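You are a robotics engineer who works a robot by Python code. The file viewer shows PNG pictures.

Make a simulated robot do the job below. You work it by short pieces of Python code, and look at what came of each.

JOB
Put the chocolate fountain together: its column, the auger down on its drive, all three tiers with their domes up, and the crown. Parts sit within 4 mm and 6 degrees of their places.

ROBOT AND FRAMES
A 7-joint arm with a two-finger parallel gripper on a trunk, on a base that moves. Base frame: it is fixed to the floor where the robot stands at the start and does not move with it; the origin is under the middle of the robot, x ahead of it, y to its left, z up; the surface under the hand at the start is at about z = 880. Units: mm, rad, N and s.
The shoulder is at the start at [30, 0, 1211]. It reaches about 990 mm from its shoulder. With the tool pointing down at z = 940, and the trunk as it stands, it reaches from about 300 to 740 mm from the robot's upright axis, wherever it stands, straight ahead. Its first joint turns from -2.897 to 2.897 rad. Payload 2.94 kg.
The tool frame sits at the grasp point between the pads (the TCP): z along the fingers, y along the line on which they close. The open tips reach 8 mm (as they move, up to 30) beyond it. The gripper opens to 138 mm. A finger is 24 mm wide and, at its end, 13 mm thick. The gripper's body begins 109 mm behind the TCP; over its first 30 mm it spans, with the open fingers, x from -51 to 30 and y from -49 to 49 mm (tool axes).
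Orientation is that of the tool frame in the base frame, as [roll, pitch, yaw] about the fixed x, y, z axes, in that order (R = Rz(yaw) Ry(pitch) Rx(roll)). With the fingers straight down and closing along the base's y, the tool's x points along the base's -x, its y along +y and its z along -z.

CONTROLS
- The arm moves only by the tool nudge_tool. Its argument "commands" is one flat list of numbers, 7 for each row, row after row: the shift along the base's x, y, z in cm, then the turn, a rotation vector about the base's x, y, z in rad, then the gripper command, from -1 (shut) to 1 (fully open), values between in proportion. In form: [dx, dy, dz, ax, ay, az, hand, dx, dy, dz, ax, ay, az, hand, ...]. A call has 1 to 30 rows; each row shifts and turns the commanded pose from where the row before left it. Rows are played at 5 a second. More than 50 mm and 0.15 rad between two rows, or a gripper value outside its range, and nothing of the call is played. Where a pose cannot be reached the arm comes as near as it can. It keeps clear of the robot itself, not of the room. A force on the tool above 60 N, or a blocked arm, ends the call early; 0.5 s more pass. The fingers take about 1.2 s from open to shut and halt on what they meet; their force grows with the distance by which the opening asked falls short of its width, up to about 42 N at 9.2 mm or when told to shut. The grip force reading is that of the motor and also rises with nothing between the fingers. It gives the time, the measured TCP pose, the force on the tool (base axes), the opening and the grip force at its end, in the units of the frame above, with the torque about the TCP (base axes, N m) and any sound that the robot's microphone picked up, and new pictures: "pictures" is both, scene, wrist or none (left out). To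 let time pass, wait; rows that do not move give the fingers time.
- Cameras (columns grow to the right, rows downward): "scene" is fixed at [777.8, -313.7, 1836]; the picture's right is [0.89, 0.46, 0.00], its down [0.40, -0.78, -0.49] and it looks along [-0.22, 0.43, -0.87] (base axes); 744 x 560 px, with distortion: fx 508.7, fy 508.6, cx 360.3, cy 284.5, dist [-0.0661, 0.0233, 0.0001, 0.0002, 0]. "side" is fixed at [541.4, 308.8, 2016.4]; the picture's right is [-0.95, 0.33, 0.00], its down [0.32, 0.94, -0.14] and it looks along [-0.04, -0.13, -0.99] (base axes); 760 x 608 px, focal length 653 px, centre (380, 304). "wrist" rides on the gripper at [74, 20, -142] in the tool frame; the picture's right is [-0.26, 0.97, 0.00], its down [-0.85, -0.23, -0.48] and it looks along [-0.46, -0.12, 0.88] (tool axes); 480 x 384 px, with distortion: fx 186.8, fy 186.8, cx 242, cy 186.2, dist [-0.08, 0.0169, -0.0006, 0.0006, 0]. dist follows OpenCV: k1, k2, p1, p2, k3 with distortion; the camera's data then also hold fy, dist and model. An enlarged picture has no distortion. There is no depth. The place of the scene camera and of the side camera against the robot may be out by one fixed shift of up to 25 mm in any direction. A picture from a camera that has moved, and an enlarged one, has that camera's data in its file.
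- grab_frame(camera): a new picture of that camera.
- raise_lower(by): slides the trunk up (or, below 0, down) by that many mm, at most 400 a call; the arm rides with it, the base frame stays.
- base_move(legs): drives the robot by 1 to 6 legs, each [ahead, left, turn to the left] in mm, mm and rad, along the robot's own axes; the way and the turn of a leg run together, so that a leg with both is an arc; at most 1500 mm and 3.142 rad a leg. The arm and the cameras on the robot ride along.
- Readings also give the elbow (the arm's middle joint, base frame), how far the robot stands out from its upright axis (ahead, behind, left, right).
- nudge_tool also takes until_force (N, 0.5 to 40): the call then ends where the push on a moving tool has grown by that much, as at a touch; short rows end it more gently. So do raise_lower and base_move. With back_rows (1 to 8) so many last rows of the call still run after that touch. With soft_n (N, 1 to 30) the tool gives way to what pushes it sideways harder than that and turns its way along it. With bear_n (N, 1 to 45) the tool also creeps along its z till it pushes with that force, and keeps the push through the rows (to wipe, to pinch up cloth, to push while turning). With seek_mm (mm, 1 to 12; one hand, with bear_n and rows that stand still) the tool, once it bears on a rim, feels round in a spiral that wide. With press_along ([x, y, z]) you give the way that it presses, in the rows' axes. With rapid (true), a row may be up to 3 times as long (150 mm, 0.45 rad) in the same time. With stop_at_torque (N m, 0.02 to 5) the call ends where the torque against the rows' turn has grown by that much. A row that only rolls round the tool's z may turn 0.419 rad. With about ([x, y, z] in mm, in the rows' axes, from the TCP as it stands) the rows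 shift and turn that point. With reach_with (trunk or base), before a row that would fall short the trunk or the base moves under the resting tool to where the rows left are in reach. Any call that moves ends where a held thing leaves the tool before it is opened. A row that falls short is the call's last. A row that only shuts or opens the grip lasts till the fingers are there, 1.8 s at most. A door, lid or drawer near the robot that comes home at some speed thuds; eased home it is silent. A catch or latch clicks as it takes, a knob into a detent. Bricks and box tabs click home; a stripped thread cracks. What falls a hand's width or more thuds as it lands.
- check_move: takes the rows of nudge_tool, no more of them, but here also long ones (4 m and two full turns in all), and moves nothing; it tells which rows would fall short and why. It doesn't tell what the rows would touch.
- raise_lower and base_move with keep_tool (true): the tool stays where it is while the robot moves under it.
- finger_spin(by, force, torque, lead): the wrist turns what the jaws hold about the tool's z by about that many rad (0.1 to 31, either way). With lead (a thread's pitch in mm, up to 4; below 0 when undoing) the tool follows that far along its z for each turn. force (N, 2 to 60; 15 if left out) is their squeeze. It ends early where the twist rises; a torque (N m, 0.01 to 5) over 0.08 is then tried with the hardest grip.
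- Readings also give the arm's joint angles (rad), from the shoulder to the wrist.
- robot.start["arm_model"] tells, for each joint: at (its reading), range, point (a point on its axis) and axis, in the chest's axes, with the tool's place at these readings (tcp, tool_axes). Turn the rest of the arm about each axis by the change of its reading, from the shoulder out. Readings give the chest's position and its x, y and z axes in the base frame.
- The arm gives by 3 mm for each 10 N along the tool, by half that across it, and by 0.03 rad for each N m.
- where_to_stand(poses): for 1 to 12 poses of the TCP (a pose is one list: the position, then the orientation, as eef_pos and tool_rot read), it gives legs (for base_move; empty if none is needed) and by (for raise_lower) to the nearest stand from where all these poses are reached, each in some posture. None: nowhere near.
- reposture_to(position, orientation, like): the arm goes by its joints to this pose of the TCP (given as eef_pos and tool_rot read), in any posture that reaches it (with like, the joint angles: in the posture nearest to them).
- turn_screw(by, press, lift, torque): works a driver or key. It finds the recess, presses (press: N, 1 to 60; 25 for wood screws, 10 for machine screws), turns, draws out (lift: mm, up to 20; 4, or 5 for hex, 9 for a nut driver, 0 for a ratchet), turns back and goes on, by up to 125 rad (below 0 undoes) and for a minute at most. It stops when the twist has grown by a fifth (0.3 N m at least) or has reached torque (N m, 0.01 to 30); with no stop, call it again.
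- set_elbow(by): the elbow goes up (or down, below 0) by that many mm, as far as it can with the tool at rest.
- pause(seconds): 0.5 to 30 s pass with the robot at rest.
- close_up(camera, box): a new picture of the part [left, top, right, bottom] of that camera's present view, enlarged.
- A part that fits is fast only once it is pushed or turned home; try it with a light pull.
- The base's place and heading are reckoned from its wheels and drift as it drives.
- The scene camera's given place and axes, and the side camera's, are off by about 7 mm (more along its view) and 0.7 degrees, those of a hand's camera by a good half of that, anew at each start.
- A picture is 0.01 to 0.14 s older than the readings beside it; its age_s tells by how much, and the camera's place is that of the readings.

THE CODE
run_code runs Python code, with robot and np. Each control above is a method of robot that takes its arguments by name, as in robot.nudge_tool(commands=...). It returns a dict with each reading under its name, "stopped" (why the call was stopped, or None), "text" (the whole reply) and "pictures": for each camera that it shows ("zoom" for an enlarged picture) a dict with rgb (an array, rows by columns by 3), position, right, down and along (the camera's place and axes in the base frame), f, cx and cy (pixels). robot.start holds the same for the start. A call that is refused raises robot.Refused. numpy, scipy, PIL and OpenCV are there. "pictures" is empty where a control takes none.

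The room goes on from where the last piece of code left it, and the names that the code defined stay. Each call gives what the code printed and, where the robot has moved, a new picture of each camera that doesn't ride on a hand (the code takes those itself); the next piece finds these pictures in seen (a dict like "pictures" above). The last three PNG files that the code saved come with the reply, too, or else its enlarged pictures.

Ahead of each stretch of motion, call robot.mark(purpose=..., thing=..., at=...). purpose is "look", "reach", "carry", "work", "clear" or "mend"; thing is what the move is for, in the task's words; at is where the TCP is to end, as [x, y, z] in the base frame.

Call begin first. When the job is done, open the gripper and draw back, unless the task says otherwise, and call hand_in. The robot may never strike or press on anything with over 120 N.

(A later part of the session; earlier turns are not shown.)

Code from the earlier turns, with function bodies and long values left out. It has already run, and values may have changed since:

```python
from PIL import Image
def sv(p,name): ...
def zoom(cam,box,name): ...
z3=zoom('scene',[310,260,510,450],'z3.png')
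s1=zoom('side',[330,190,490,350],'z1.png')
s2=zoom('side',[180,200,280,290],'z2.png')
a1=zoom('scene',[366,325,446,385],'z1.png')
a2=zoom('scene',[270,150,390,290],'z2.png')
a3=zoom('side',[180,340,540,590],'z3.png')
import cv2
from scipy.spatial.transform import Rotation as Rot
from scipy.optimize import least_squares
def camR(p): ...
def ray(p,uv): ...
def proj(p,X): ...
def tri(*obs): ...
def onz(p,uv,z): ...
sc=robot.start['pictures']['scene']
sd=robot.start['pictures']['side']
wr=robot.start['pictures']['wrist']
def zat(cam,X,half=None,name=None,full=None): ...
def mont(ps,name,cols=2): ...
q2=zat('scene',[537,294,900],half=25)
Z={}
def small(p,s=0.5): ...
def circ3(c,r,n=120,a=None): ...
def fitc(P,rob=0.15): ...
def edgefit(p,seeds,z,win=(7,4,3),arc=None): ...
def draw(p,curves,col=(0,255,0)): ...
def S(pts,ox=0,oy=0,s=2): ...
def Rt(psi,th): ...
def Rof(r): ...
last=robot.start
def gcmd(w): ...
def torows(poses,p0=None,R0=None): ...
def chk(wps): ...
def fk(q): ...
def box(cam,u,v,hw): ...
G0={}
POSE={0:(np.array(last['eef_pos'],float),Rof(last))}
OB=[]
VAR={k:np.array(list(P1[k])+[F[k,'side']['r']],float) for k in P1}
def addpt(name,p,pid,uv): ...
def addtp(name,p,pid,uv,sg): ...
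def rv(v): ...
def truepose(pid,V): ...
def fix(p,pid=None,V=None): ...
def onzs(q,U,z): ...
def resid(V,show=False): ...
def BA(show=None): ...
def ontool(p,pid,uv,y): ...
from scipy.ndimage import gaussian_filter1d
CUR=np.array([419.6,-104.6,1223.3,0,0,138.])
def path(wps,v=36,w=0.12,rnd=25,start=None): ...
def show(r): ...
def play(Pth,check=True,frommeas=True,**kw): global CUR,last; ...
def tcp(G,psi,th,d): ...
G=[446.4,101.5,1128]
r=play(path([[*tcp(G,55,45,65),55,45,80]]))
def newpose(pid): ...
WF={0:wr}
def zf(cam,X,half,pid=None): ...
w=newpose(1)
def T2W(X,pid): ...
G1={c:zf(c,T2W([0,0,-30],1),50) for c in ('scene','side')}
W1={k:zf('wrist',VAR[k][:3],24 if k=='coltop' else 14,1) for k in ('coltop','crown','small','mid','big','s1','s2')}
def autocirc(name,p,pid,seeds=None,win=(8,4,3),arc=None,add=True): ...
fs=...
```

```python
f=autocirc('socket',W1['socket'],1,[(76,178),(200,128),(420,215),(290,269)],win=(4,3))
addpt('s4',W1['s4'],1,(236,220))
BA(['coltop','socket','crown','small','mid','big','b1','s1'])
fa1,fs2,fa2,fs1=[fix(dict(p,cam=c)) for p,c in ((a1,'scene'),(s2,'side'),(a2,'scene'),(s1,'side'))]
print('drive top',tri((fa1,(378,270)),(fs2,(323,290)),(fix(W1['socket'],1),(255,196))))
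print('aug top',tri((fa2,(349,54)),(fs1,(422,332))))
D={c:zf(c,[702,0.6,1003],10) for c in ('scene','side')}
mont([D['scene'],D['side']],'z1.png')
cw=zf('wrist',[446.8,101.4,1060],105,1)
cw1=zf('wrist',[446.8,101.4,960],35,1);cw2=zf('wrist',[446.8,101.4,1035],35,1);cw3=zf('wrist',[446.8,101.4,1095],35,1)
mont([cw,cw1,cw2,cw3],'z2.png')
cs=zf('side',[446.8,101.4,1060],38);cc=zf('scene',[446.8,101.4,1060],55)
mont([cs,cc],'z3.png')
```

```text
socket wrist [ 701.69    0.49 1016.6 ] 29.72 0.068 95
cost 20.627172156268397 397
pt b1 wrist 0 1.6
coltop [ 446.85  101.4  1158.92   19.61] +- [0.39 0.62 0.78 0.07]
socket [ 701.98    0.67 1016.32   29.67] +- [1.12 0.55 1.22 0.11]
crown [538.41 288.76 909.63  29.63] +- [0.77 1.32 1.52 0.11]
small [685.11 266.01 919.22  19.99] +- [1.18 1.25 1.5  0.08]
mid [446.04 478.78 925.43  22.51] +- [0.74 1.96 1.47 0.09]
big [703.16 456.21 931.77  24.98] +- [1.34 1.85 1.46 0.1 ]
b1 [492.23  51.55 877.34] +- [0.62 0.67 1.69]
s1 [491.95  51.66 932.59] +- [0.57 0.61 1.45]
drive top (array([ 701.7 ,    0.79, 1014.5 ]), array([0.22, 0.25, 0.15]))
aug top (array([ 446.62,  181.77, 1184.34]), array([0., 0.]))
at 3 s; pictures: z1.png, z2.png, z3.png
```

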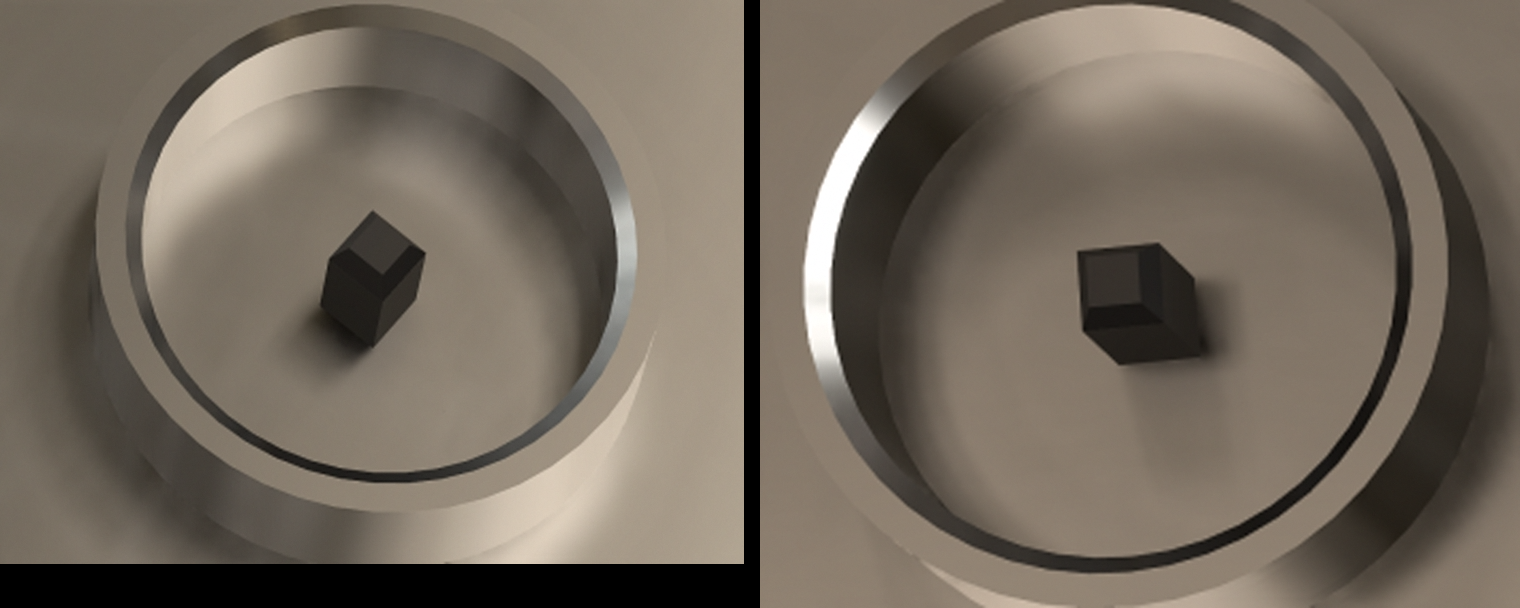

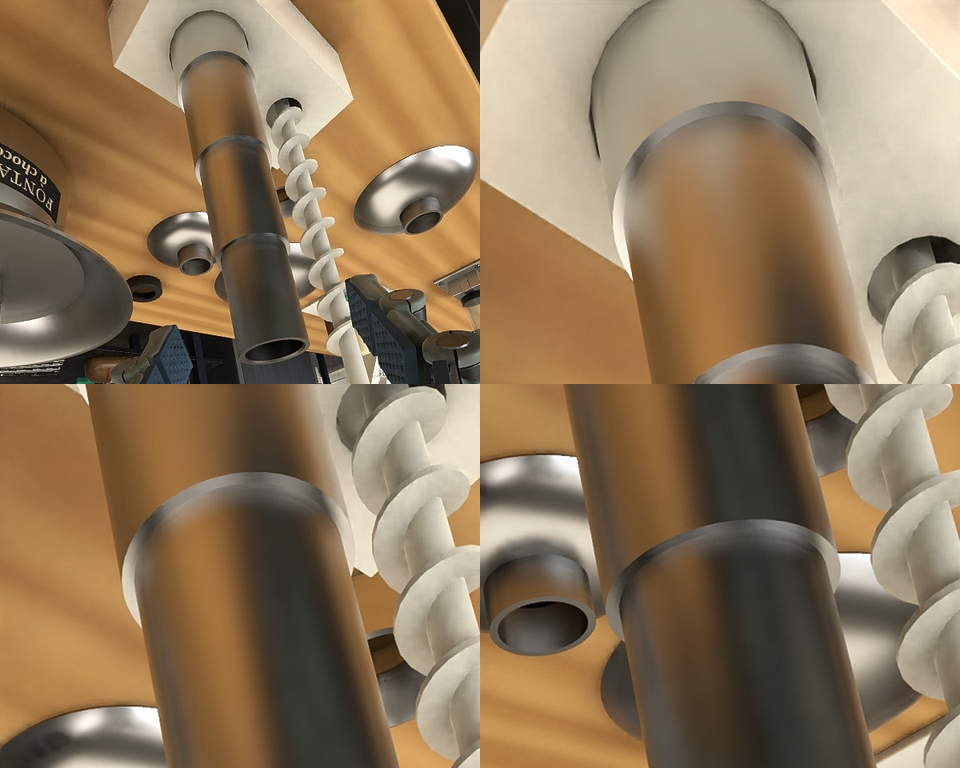

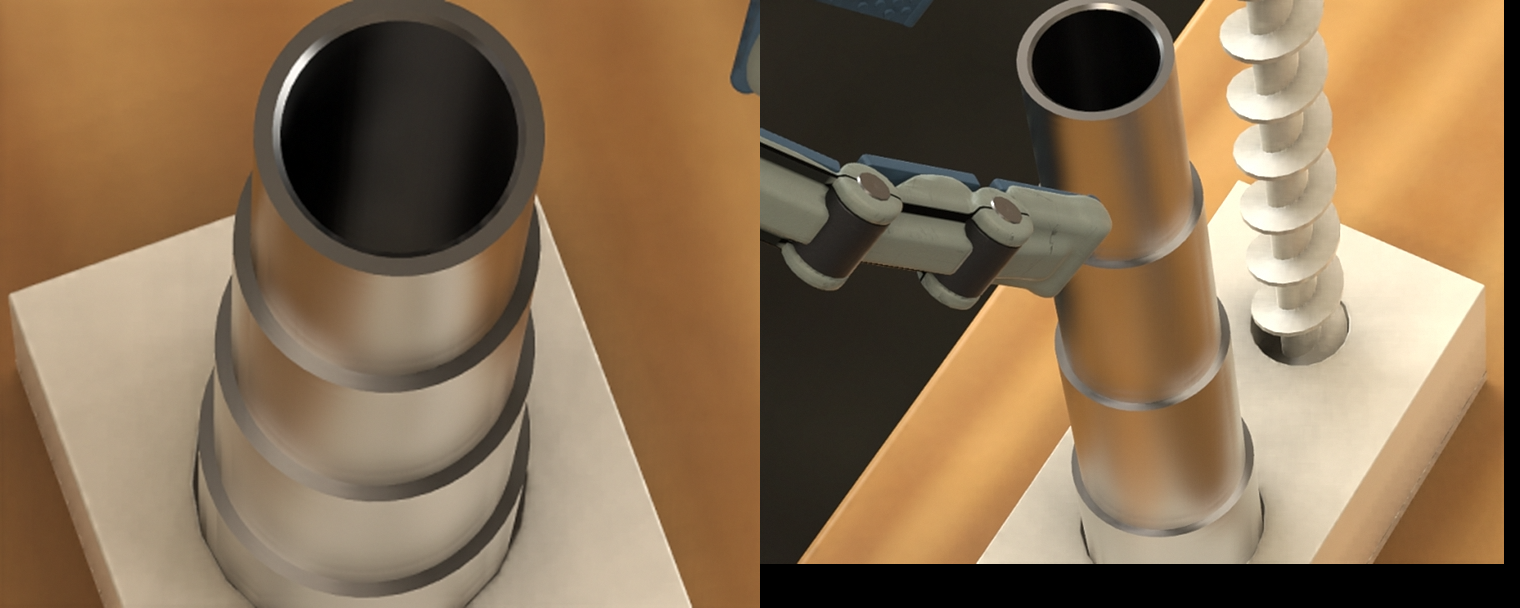

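```python
def stereocirc(obs,x0,fixr=None):
    def f(x):
        return np.concatenate([np.hypot(*(onzs(q,np.array(U,float),x[2])[:,:2]-x[:2]).T)-(fixr or x[3]) for q,U in obs])
    o=least_squares(f,x0,loss='soft_l1',f_scale=0.2);return o.x,round(float(o.fun.std()),3)
fD={c:fix(D[c]) for c in D}
print('drive base',tri((fD['scene'],(321,304)),(fD['side'],(434,278))))
Q=onzs(fD['side'],np.array([(317,251),(399,243),(405,322),(323,331)],float),1012.5);print(Q)
for i,j in ((0,1),(0,3)): print(np.degrees(np.arctan2(*(Q[j]-Q[i])[1::-1]))%90,np.linalg.norm(Q[j]-Q[i]))
Q=onzs(fD['scene'],np.array([(329,259),(382,301),(425,253),(373,211)],float),1012.5)
for i,j in ((0,1),(1,2),(2,3),(0,3)): print(np.degrees(np.arctan2(*(Q[j]-Q[i])[1::-1]))%90,np.linalg.norm(Q[j]-Q[i]))
print('socket bore',stereocirc([(fD['scene'],[(143,235),(370,27),(617,255),(390,472)]),(fD['side'],[(72,290),(358,4),(636,272),(345,557)])],[702,0,1014,28]))
fcs,fcc=fix(cs),fix(cc)
print('step3',stereocirc([(fcs,[(233,240),(388,392),(540,245)]),(fcc,[(360,267),(443,200)]),(fix(cw3,1),[(127,232),(277,135),(359,195)])],[446,101,1095,22]))
print('step2',stereocirc([(fcs,[(215,345),(378,501),(535,345)]),(fcc,[(296,340),(385,411),(470,335)]),(fix(cw2,1),[(122,200),(245,88),(355,180)])],[446,101,1030,24]))
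print('step1',stereocirc([(fcs,[(198,440),(368,597),(530,440)]),(fcc,[(312,462),(405,535),(494,452)]),(fix(cw1,1),[(133,222),(250,101),(361,215)])],[446,101,960,27]))
print('aug hole',stereocirc([(fcc,[(491,328),(537,365),(589,318)]),(fs1,[(351,432),(387,468),(423,440)])],[446,181,932,17]))
# collars
def vert(q,uv,c,r):
    o,d=ray(q,uv);a=d[:2]@d[:2];e=o[:2]-c[:2];b=2*d[:2]@e;cc_=e@e-r*r;s=np.sqrt(max(b*b-4*a*cc_,0));return (o+d*(-b-s)/2/a)[2].round(1),(o+d*(-b+s)/2/a)[2].round(1)
for k,top,bot,inb in (('small',(203,491),(190,527),(185,407)),('mid',(574-372,485),(570-372,527),(570-372,425)),('big',(955-744,497),(940-744,538),(925-744,410))):
    q=fix(Z[k,'scene']);c=VAR[k];top,bot,inb=S([top,bot,inb],0,282)
    ro=np.hypot(*(onz(q,top,c[2])[:2]-c[:2]));print(k,c,'outer r',ro,'collar base',vert(q,bot,c,ro)[0],'bore bottom',vert(q,inb,c,c[3])[1])
fa3=fix(dict(a3,cam='side'))
for k,uv in (('small',(323,168)),('mid',(716,322)),('big',(432,405))): print(k,np.hypot(*(onz(fa3,uv,878)[:2]-VAR[k][:2])))
q=fix(q2);c=VAR['crown']
print('crown base r',np.hypot(*(onz(q,(1130-744,500),877.3)[:2]-c[:2])),'inner',np.hypot(*(onz(q,(1130-744,260),877.3)[:2]-c[:2])))
print('crown throat',stereocirc([(q,[(1026-744,305),(1137-744,226),(1248-744,315)]),(fix(Z['crown','side']),S([(888,148),(961,74),(1034,148),(961,220)],760))],[538,288,890,17]))
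print('col bore',stereocirc([(fcs,[(281,137),(400,21),(518,137),(400,253)]),(fcc,[(272,62),(338,9),(400,58)])],[446,101,1157,16]))
```

```text
drive base (array([697.16,  -2.16, 996.32]), array([0.06, 0.06]))
[[ 704.73   -3.69 1012.5 ]
 [ 696.9    -1.78 1012.5 ]
 [ 698.74    5.98 1012.5 ]
 [ 706.59    4.16 1012.5 ]]
76.27619789549777 8.0558614960097
76.66852237629028 8.067724685359753
76.58976603706837 7.903175268898714
76.10554234127008 7.948673782297036
75.85622461004948 7.841719038626578
75.6695948476439 8.049820554918327
socket bore (array([ 701.98,    0.74, 1014.05,   27.62]), 0.062)
step3 (array([ 446.77,  101.48, 1098.58,   21.99]), 0.174)
step2 (array([ 446.81,  101.42, 1033.23,   24.56]), 0.154)
step1 (array([446.82, 101.44, 968.42,  27.11]), 0.241)
aug hole (array([446.26, 181.56, 933.52,  15.66]), 0.247)
small [685.11 266.01 919.22  19.99] outer r 23.64010412996421 collar base 898.0 bore bottom 896.0
mid [446.04 478.78 925.43  22.51] outer r 26.612080329113954 collar base 905.0 bore bottom 902.0
big [703.16 456.21 931.77  24.98] outer r 28.45075564246576 collar base 910.5 bore bottom 908.9
small 63.142135174823245
mid 83.70865063585072
big 105.50500556332443
crown base r 23.680773534600917 inner 20.885148969509174
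crown throat (array([538.44, 288.71, 891.96,  16.97]), 0.062)
col bore (array([ 446.77,  101.48, 1157.73,   15.97]), 0.058)
at 3 s; pictures: none, as the robot has not moved
```

```python
print('basin rim',stereocirc([(fix(dict(z3,cam='scene')),[(110,280),(358,44),(621,290),(375,525)]),(fix(sd),[(124,242),(219,149),(314,242),(219,334)])],[702,0,1040,150]))
G=np.array([446.8,101.4,1132])
T=tcp(G,55,45,12)
robot.mark(purpose='reach',thing='column',at=[float(x) for x in T])
Pth=path([[*T,55,45,62]],v=22)
Pth=np.r_[Pth,[[*T,55,45,50],[*T,55,45,0]]]
r=play(Pth)
w=newpose(2)
Image.fromarray(cv2.resize(w['rgb'],None,fx=2,fy=2,interpolation=cv2.INTER_CUBIC)).save('z1.png')
def meas(X,rr,cams=('scene','side'),pid=None,half=26,win=(12,6,3),arcs={},name=None):
    obs=[];ims=[]
    for c in cams:
        p=zf(c,X,half,pid);q=fix(p,pid)
        f=edgefit(q,proj(q,circ3(X,rr,8)),X[2],win,arcs.get(c));print(' ',c,f['c'],round(f['r'],2),round(f['rms'],3),f['n'])
        obs.append((q,f['pts']))
    x,e=stereocirc(obs,[*X,rr]);print('circle',x,e)
    if name: mont([draw(q,[circ3(x,x[3],40)]) for q,_ in obs],name,len(obs))
    return x
x=meas([446.8,101.4,1158.9],19.6,name='z2.png')
```

```text
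basin rim (array([ 701.63,    0.96, 1033.17,  146.27]), 0.592)
7 rows; err [-1.83 -0.45  0.11] [-0.51  3.46  3.2 ]
{'stopped': None, 't': 5.8, 'eef_pos': [440.1, 94.0, 1140.6], 'tool_rot': [3.138, 0.783, -2.181], 'wrist_force': [0.1, -0.3, 0.7], 'torque': [0.02, -0.02, 0.0], 'grip_width': 38.4, 'grip_force': 41.2, 'joint angles': [-0.564, 0.052, -0.787, 2.367, 1.197, 0.817, -2.082], 'chest position': [0.3, -0.3, 1210.4]}
mount [  73.02   18.69 -142.3 ]
  scene [ 446.23  101.84 1158.9 ] 19.6 0.038 118
  side [ 446.33  101.74 1158.9 ] 19.57 0.037 114
circle [ 446.32  101.77 1159.04   19.58] 0.044
at 6 s; pictures: scene, side, z1.png, z2.png
```

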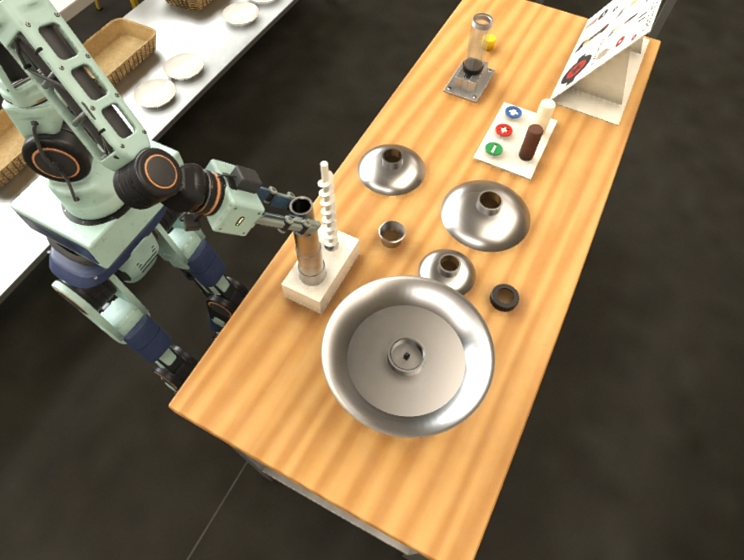

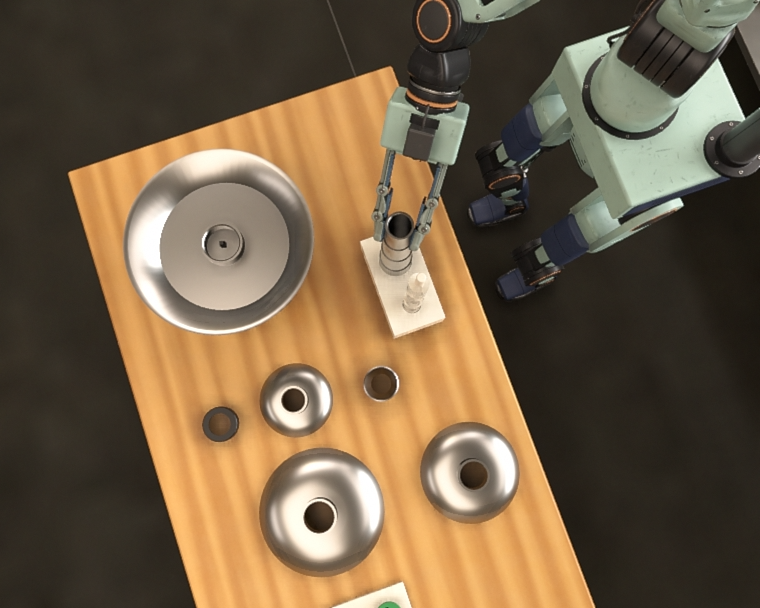

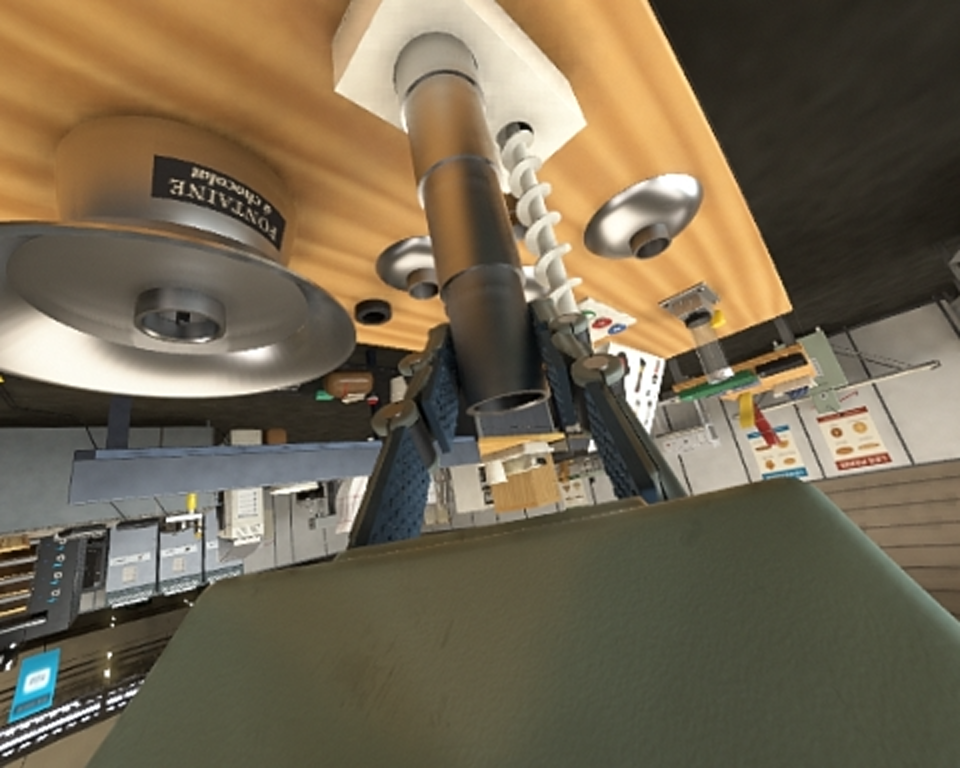

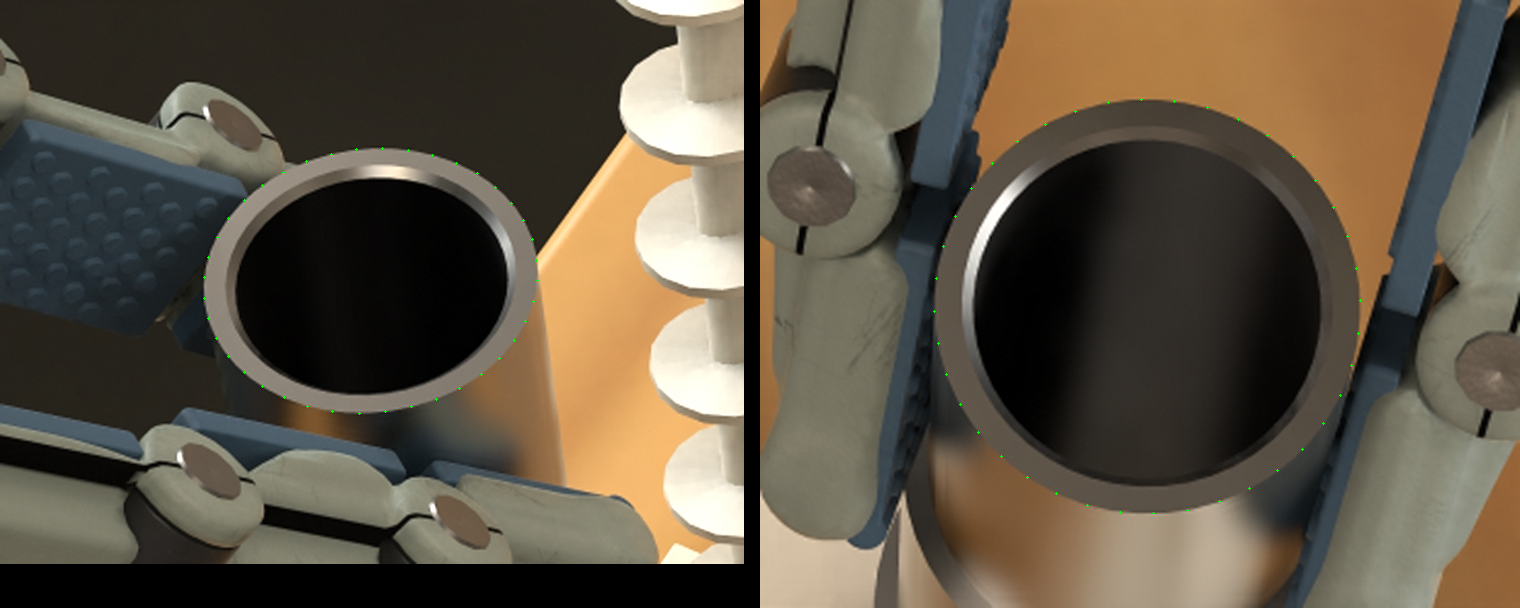

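```python
CMDp=CUR[:3]-np.array([0.26,-0.15,-0.76]);CMDR=Rt(55,45)@POSE[1][1].T@Rt(55,45)
def play(Pth,check=True,frommeas=True,**kw):
    global last,CUR,CMDp,CMDR
    poses=[(x[:3],Rt(x[3],x[4]),gcmd(x[5])) for x in Pth]
    rows=torows(poses) if frommeas else torows(poses,CUR[:3],Rt(*CUR[3:5]))
    if check:
        c=robot.check_move(commands=rows)['text']
        if 'every row' not in c: print(c);raise RuntimeError('reach')
    last=robot.nudge_tool(commands=rows,**kw);CUR=np.array(Pth[-1],float)
    for x in np.reshape(rows,(-1,7)): CMDp=CMDp+10*x[:3];CMDR=Rot.from_rotvec(x[3:6]).as_matrix()@CMDR
    print(len(Pth),'rows; err',np.array(last['eef_pos'])-CUR[:3],Rot.from_matrix(Rof(last)@Rt(*CUR[3:5]).T).as_rotvec()*1000,'| vs cum',np.array(last['eef_pos'])-CMDp,Rot.from_matrix(Rof(last)@CMDR.T).as_rotvec()*1000);show(last)
    for l in last['text'].split('\n'):
        if not any(l.startswith(k) for k in ('t:','eef','tool_rot','wrist_f','torque','grip_','joint','elbow','trunk','robot x','stands','chest')): print('  >',l)
    return last
t,R=POSE[2];inhand=R.T@(x[:3]-t);print(inhand)
p0=np.array(last['eef_pos']);CUR=np.array([*p0,55,45,0])
SO=VAR['socket'][:3].copy()
T=np.array([SO[0],SO[1],1308])-Rt(30,45)@inhand
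robot.mark(purpose='carry',thing='column',at=[float(T[0]),float(T[1]),1255.])
Pth=path([[*(p0+[0,0,185]),55,45,0],[T[0],T[1],p0[2]+180,30,45,0],[*T,30,45,0]],v=28,rnd=25)
print(Pth[:,:4])
r=play(Pth,frommeas=False)
w=newpose(3)
Image.fromarray(cv2.resize(w['rgb'],None,fx=2,fy=2,interpolation=cv2.INTER_CUBIC)).save('z1.png')
x=meas(T2W(inhand,3),19.6,name='z2.png')
Bt={c:zf(c,[SO[0],SO[1],1040],40 if c!='wrist' else 28,3) for c in ('scene','side','wrist')}
mont(list(Bt.values()),'z3.png')
```

```text
[-20.05  -0.63  -6.06]
[[ 440.1    94.   1146.1    55.  ]
 [ 440.1    94.   1162.59   55.  ]
 [ 440.1    94.   1190.08   55.  ]
 [ 440.1    94.   1217.57   55.  ]
 [ 440.1    94.   1245.06   55.  ]
 [ 440.25   93.94 1272.55   54.99]
 [ 442.33   93.14 1299.9    54.78]
 [ 457.23   87.38 1320.68   53.31]
 [ 482.51   77.62 1324.41   50.81]
 [ 508.15   67.71 1324.24   48.28]
 [ 533.79   57.81 1323.75   45.74]
 [ 559.43   47.91 1323.24   43.21]
 [ 585.06   38.   1322.74   40.68]
 [ 610.7    28.1  1322.23   38.14]
 [ 636.34   18.2  1321.66   35.61]
 [ 661.93    8.31 1320.04   33.08]
 [ 684.97   -0.59 1309.52   30.8 ]
 [ 691.71   -3.19 1294.83   30.14]
 [ 693.1    -3.73 1289.54   30.  ]]
19 rows; err [-5.4   3.93 15.56] [ 3.65  7.23 17.76] | vs cum [-6.97  3.33 14.92] [ 3.8   1.98 16.87]
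{'stopped': 'stopped in row 18: the held thing left the tool; the commanded pose is now the measured one', 't': 9.8, 'eef_pos': [687.7, 0.2, 1305.1], 'tool_rot': [3.132, 0.781, -2.607], 'wrist_force': [0.3, -0.4, 0.6], 'torque': [-0.02, 0.02, 0.01], 'grip_width': 0.0, 'grip_force': 23.3, 'joint angles': [-0.347, 0.431, -0.766, 1.435, 1.044, 1.026, -1.239], 'chest position': [-0.1, -0.2, 1211.0]}
  > stopped in row 18: the held thing left the tool; the commanded pose is now the measured one
mount [  72.96   20.19 -142.82]
  scene [ 696.22    4.74 1323.51] 19.39 0.118 16
  side [ 697.34    4.47 1323.51] 19.56 0.053 7
circle [ 696.43    4.36 1324.12   19.28] 0.284
at 14 s; pictures: scene, side, z1.png, z2.png, z3.png
```

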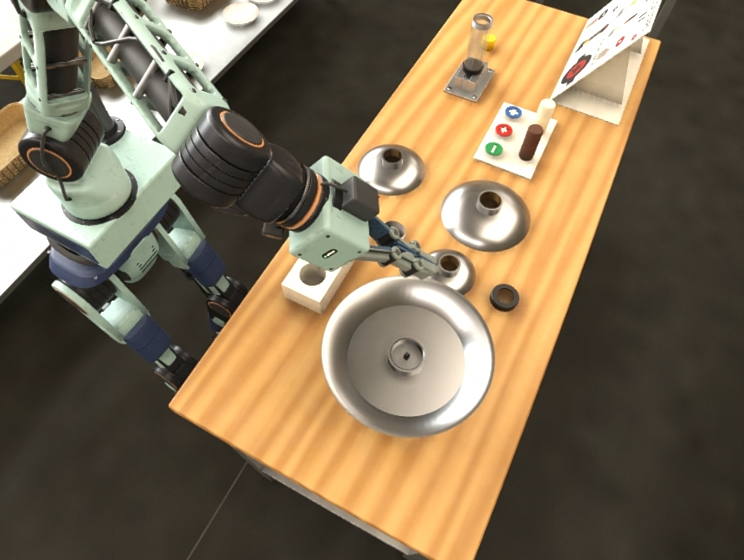

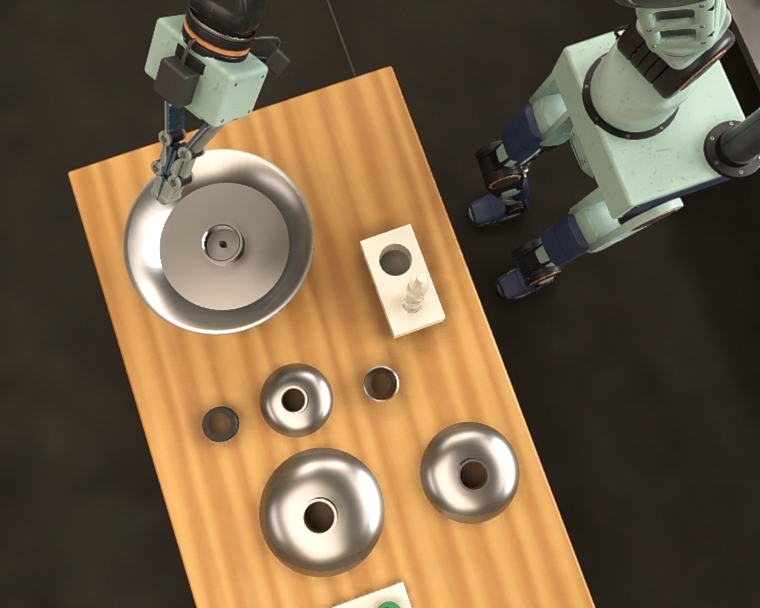

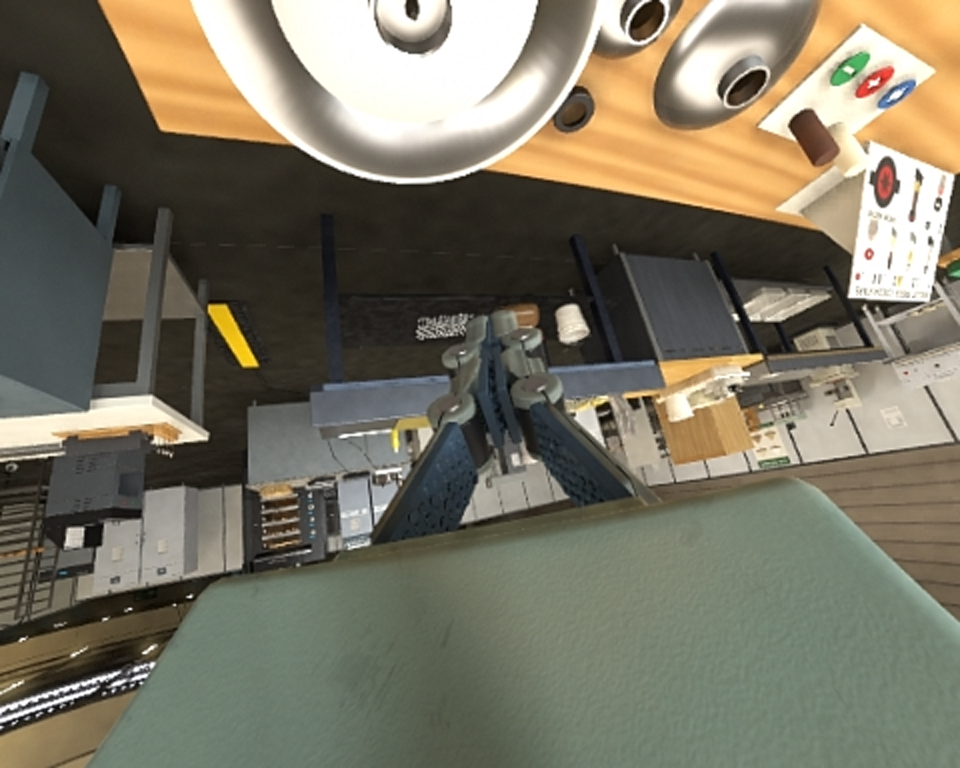

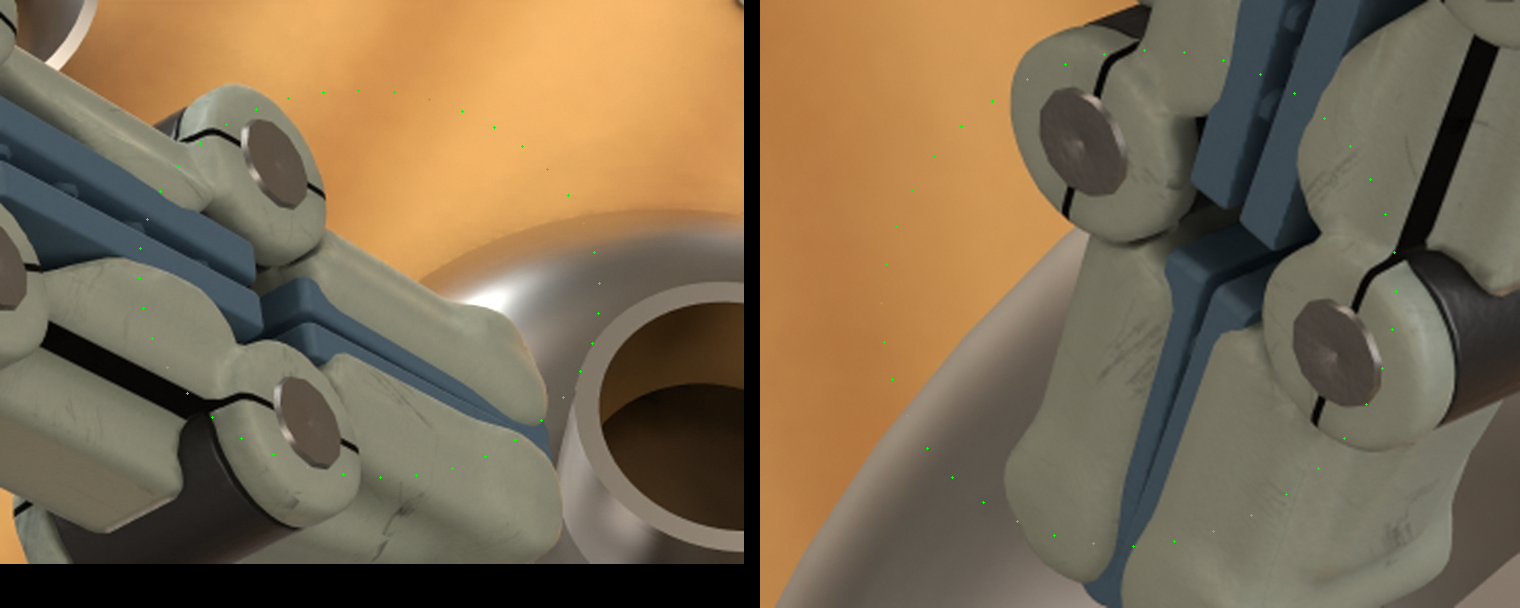

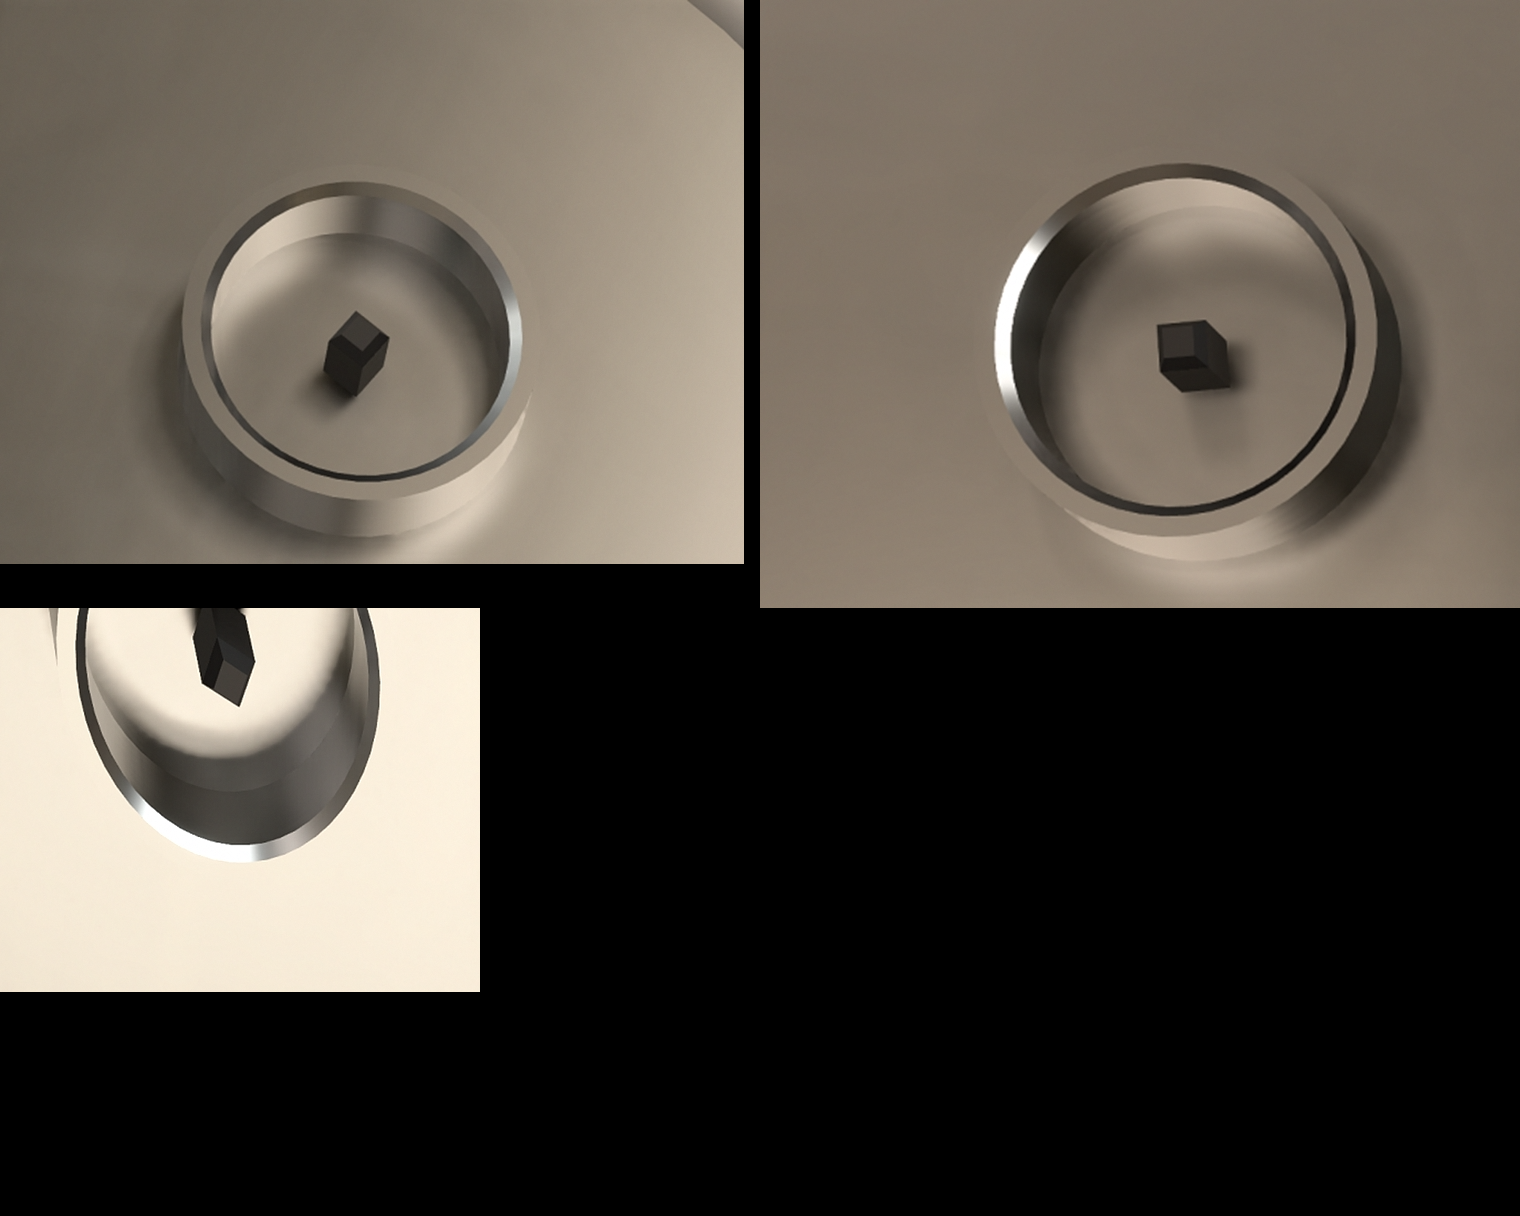

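```python
print(last['text'])
N={}
for c in ('scene','side','wrist'):
    r_=robot.grab_frame(camera=c);N[c]=r_['pictures'][c];print(r_['text'])
ims=[]
for c,o in (('scene',sc),('side',sd)):
    d=np.abs(N[c]['rgb'].astype(int)-o['rgb']).max(2);ims.append(np.repeat(np.clip(d*4,0,255).astype(np.uint8)[...,None],3,2))
mont(ims,'z1.png')
gam=lambda a:(255*(a/255.)**0.6).astype(np.uint8)
Image.fromarray(cv2.resize(gam(N['scene']['rgb']),None,fx=2,fy=2,interpolation=cv2.INTER_CUBIC)).save('z2.png')
Image.fromarray(cv2.resize(gam(N['side']['rgb']),None,fx=2,fy=2,interpolation=cv2.INTER_CUBIC)).save('z3.png')
```

```text
t: 9.8
eef_pos: [687.7, 0.2, 1305.1]
tool_rot: [3.132, 0.781, -2.607]
wrist_force: [0.3, -0.4, 0.6]
torque: [-0.02, 0.02, 0.01]
grip_width: 0.0
grip_force: 23.3
joint angles: [-0.347, 0.431, -0.766, 1.435, 1.044, 1.026, -1.239]
elbow: [200.9, 38.2, 1528.5]
joints allow a turn about the tool's z of: [4.363, -1.745]
trunk travel left (down, up): [-431.0, 22.0]
robot x, y, heading: [-0.1, 3.4, 0.003]
stands out: [717.0, 283.0, 283.0, 283.0]
chest position: [-0.1, -0.2, 1211.0]
chest axes: [[1.0, 0.0, 0.0004], [0.0, 1.0, -0.0001], [-0.0004, 0.0001, 1.0]]
stopped in row 18: the held thing left the tool; the commanded pose is now the measured one
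taken
taken
taken
at 14 s; pictures: z1.png, z2.png, z3.png
```

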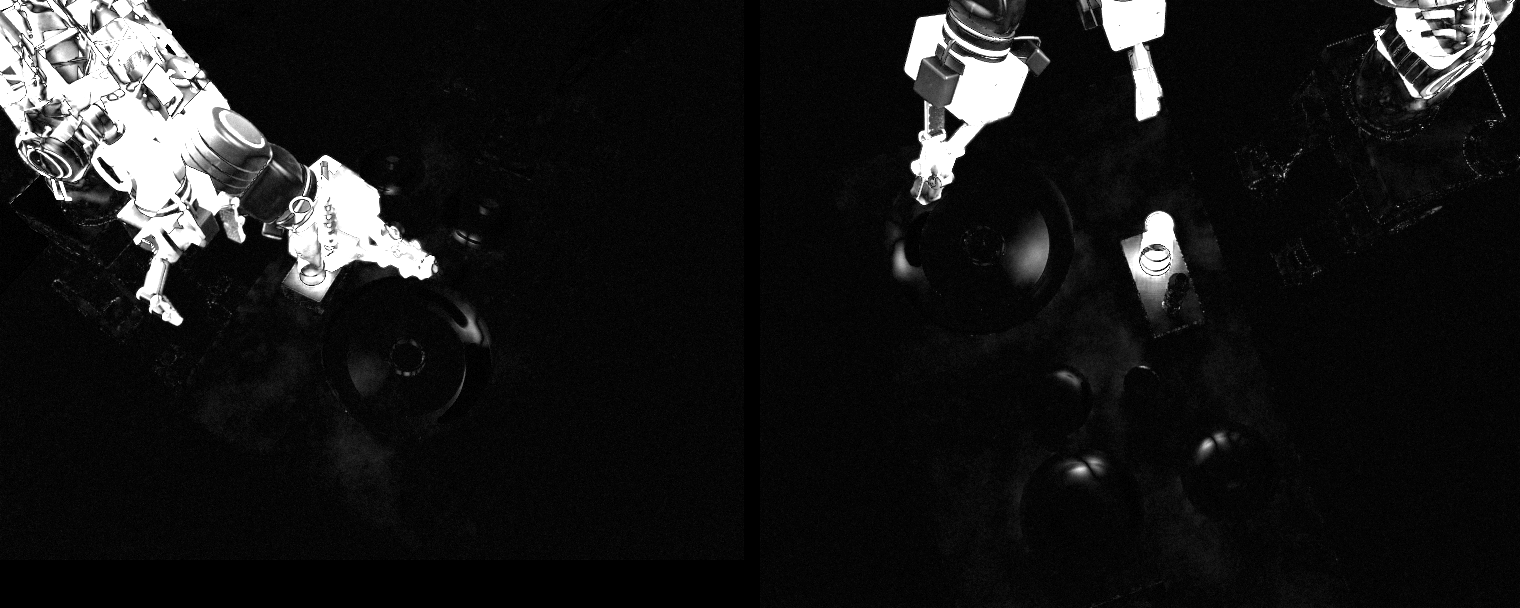

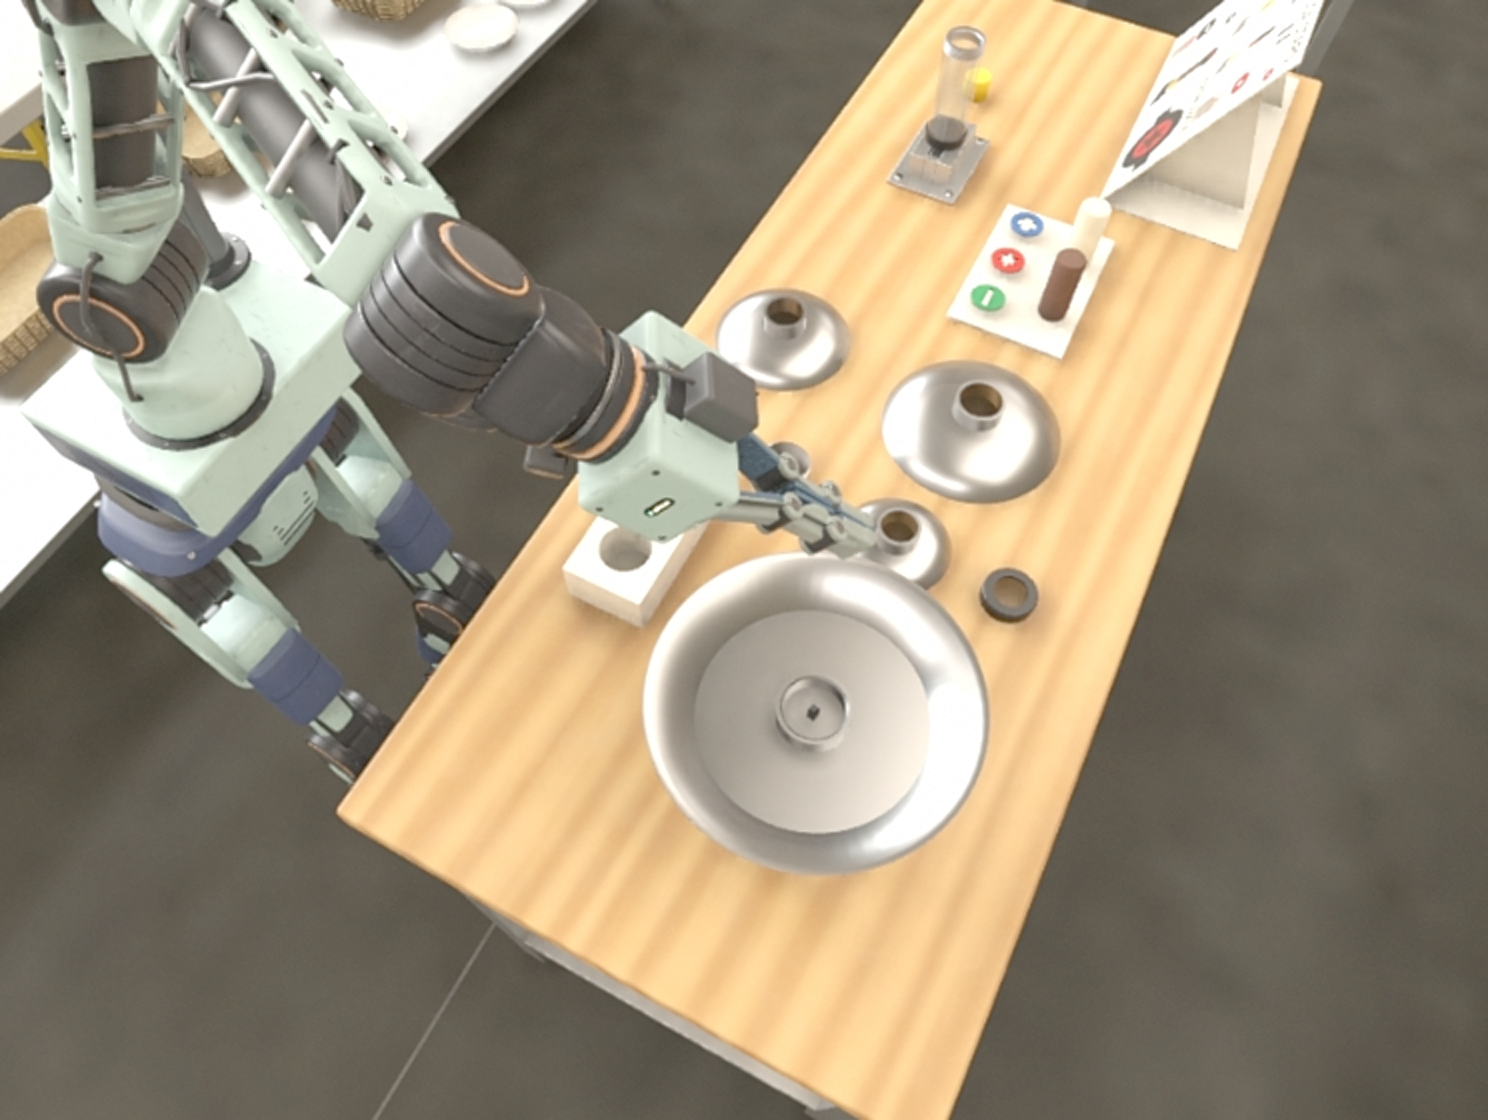

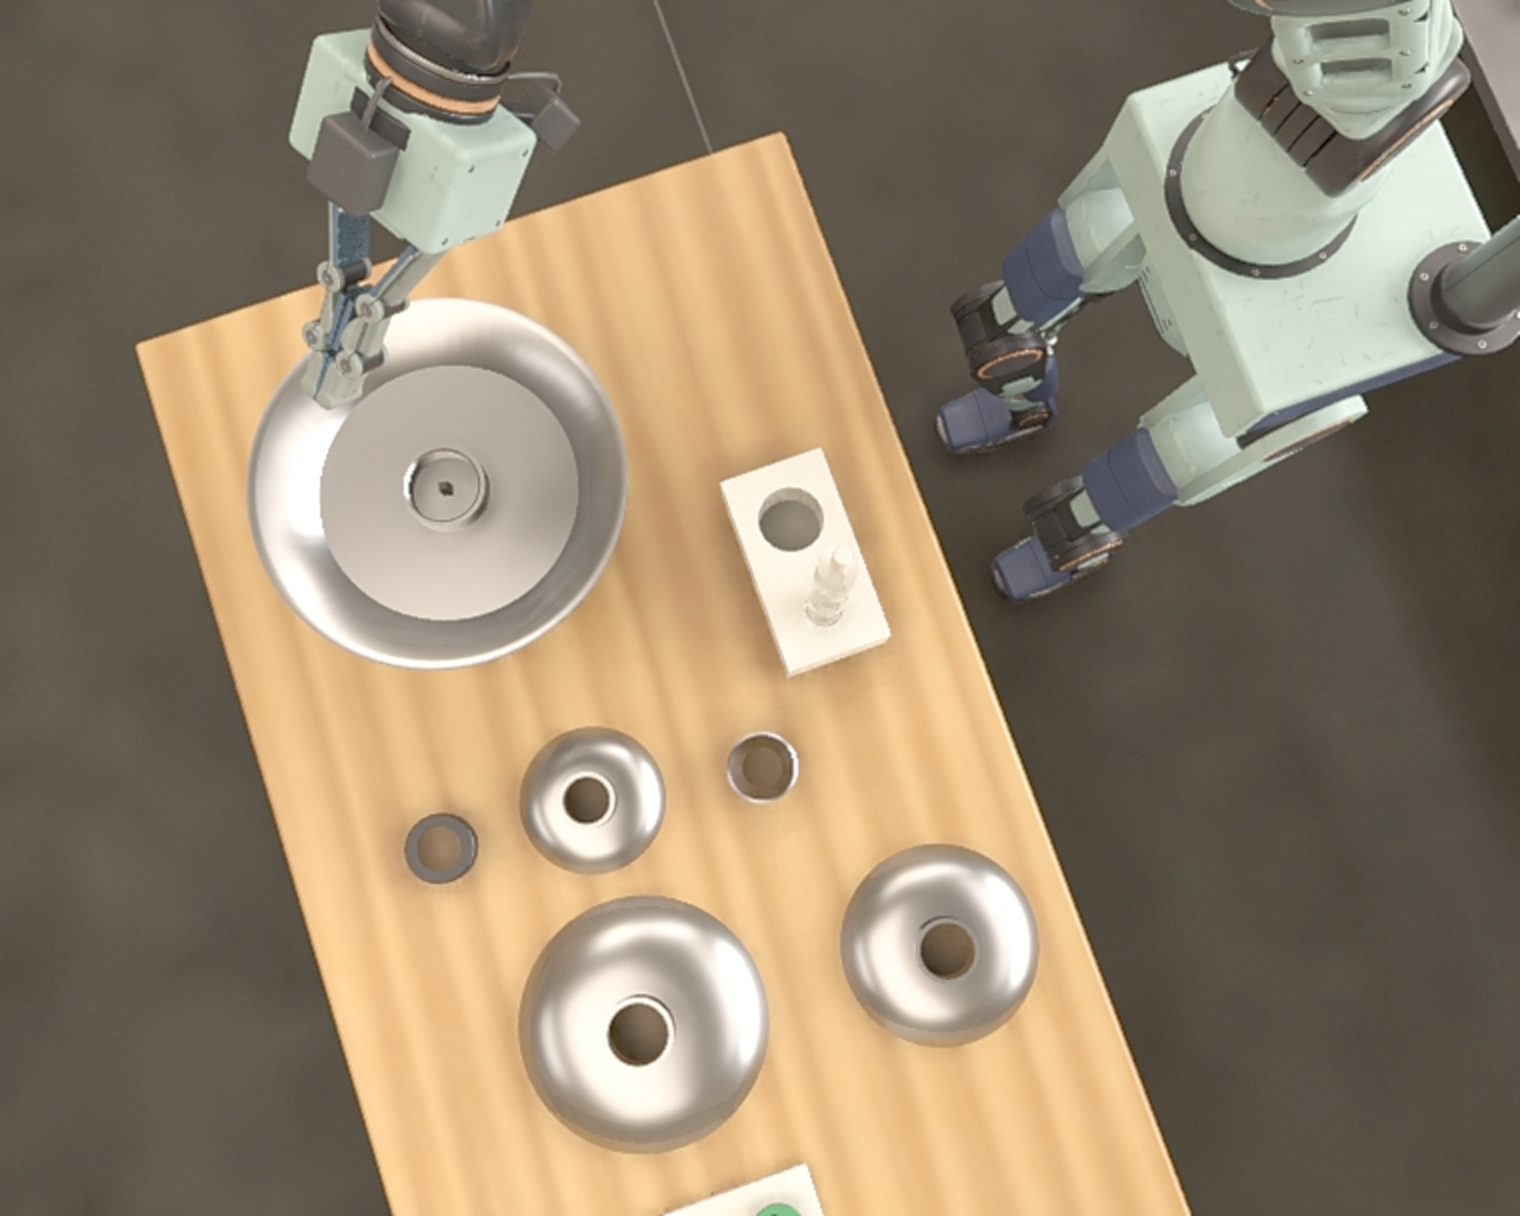

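```python
last=robot.pause(seconds=0.5);print(last['text'])
d=np.abs(N['wrist']['rgb'].astype(int)-WF[3]['rgb']).max(2)
mont([gam(WF[3]['rgb']),gam(N['wrist']['rgb']),np.repeat(np.clip(d*4,0,255).astype(np.uint8)[...,None],3,2)],'z1.png',3)
mont([gam(box('wrist',u,v,60)['rgb']) for v in (50,140) for u in (60,180,300,420)],'z2.png',4)
mont([gam(box('scene',u,v,90)['rgb']) for u,v in ((210,310),(150,420),(300,490),(560,400))],'z3.png',2)
```

```text
t: 14.8
eef_pos: [687.9, 0.1, 1304.7]
tool_rot: [3.136, 0.782, -2.609]
wrist_force: [-0.7, 0.1, 0.0]
mean force: [0.3, 0.03, -0.01]
torque: [0.02, -0.02, -0.03]
grip_width: 0.0
grip_force: 33.2
joint angles: [-0.349, 0.431, -0.766, 1.436, 1.042, 1.025, -1.241]
elbow: [200.3, 37.1, 1528.2]
the trunk leant on something, up to 57 N
trunk travel left (down, up): [-431.0, 23.0]
robot x, y, heading: [-0.1, 3.4, 0.003]
stands out: [717.0, 283.0, 283.0, 283.0]
chest position: [0.3, -0.3, 1211.0]
chest axes: [[1.0, 0.0, 0.0], [0.0, 1.0, 0.0], [0.0, 0.0, 1.0]]
at 15 s; pictures: scene, side, z1.png, z2.png, z3.png
```

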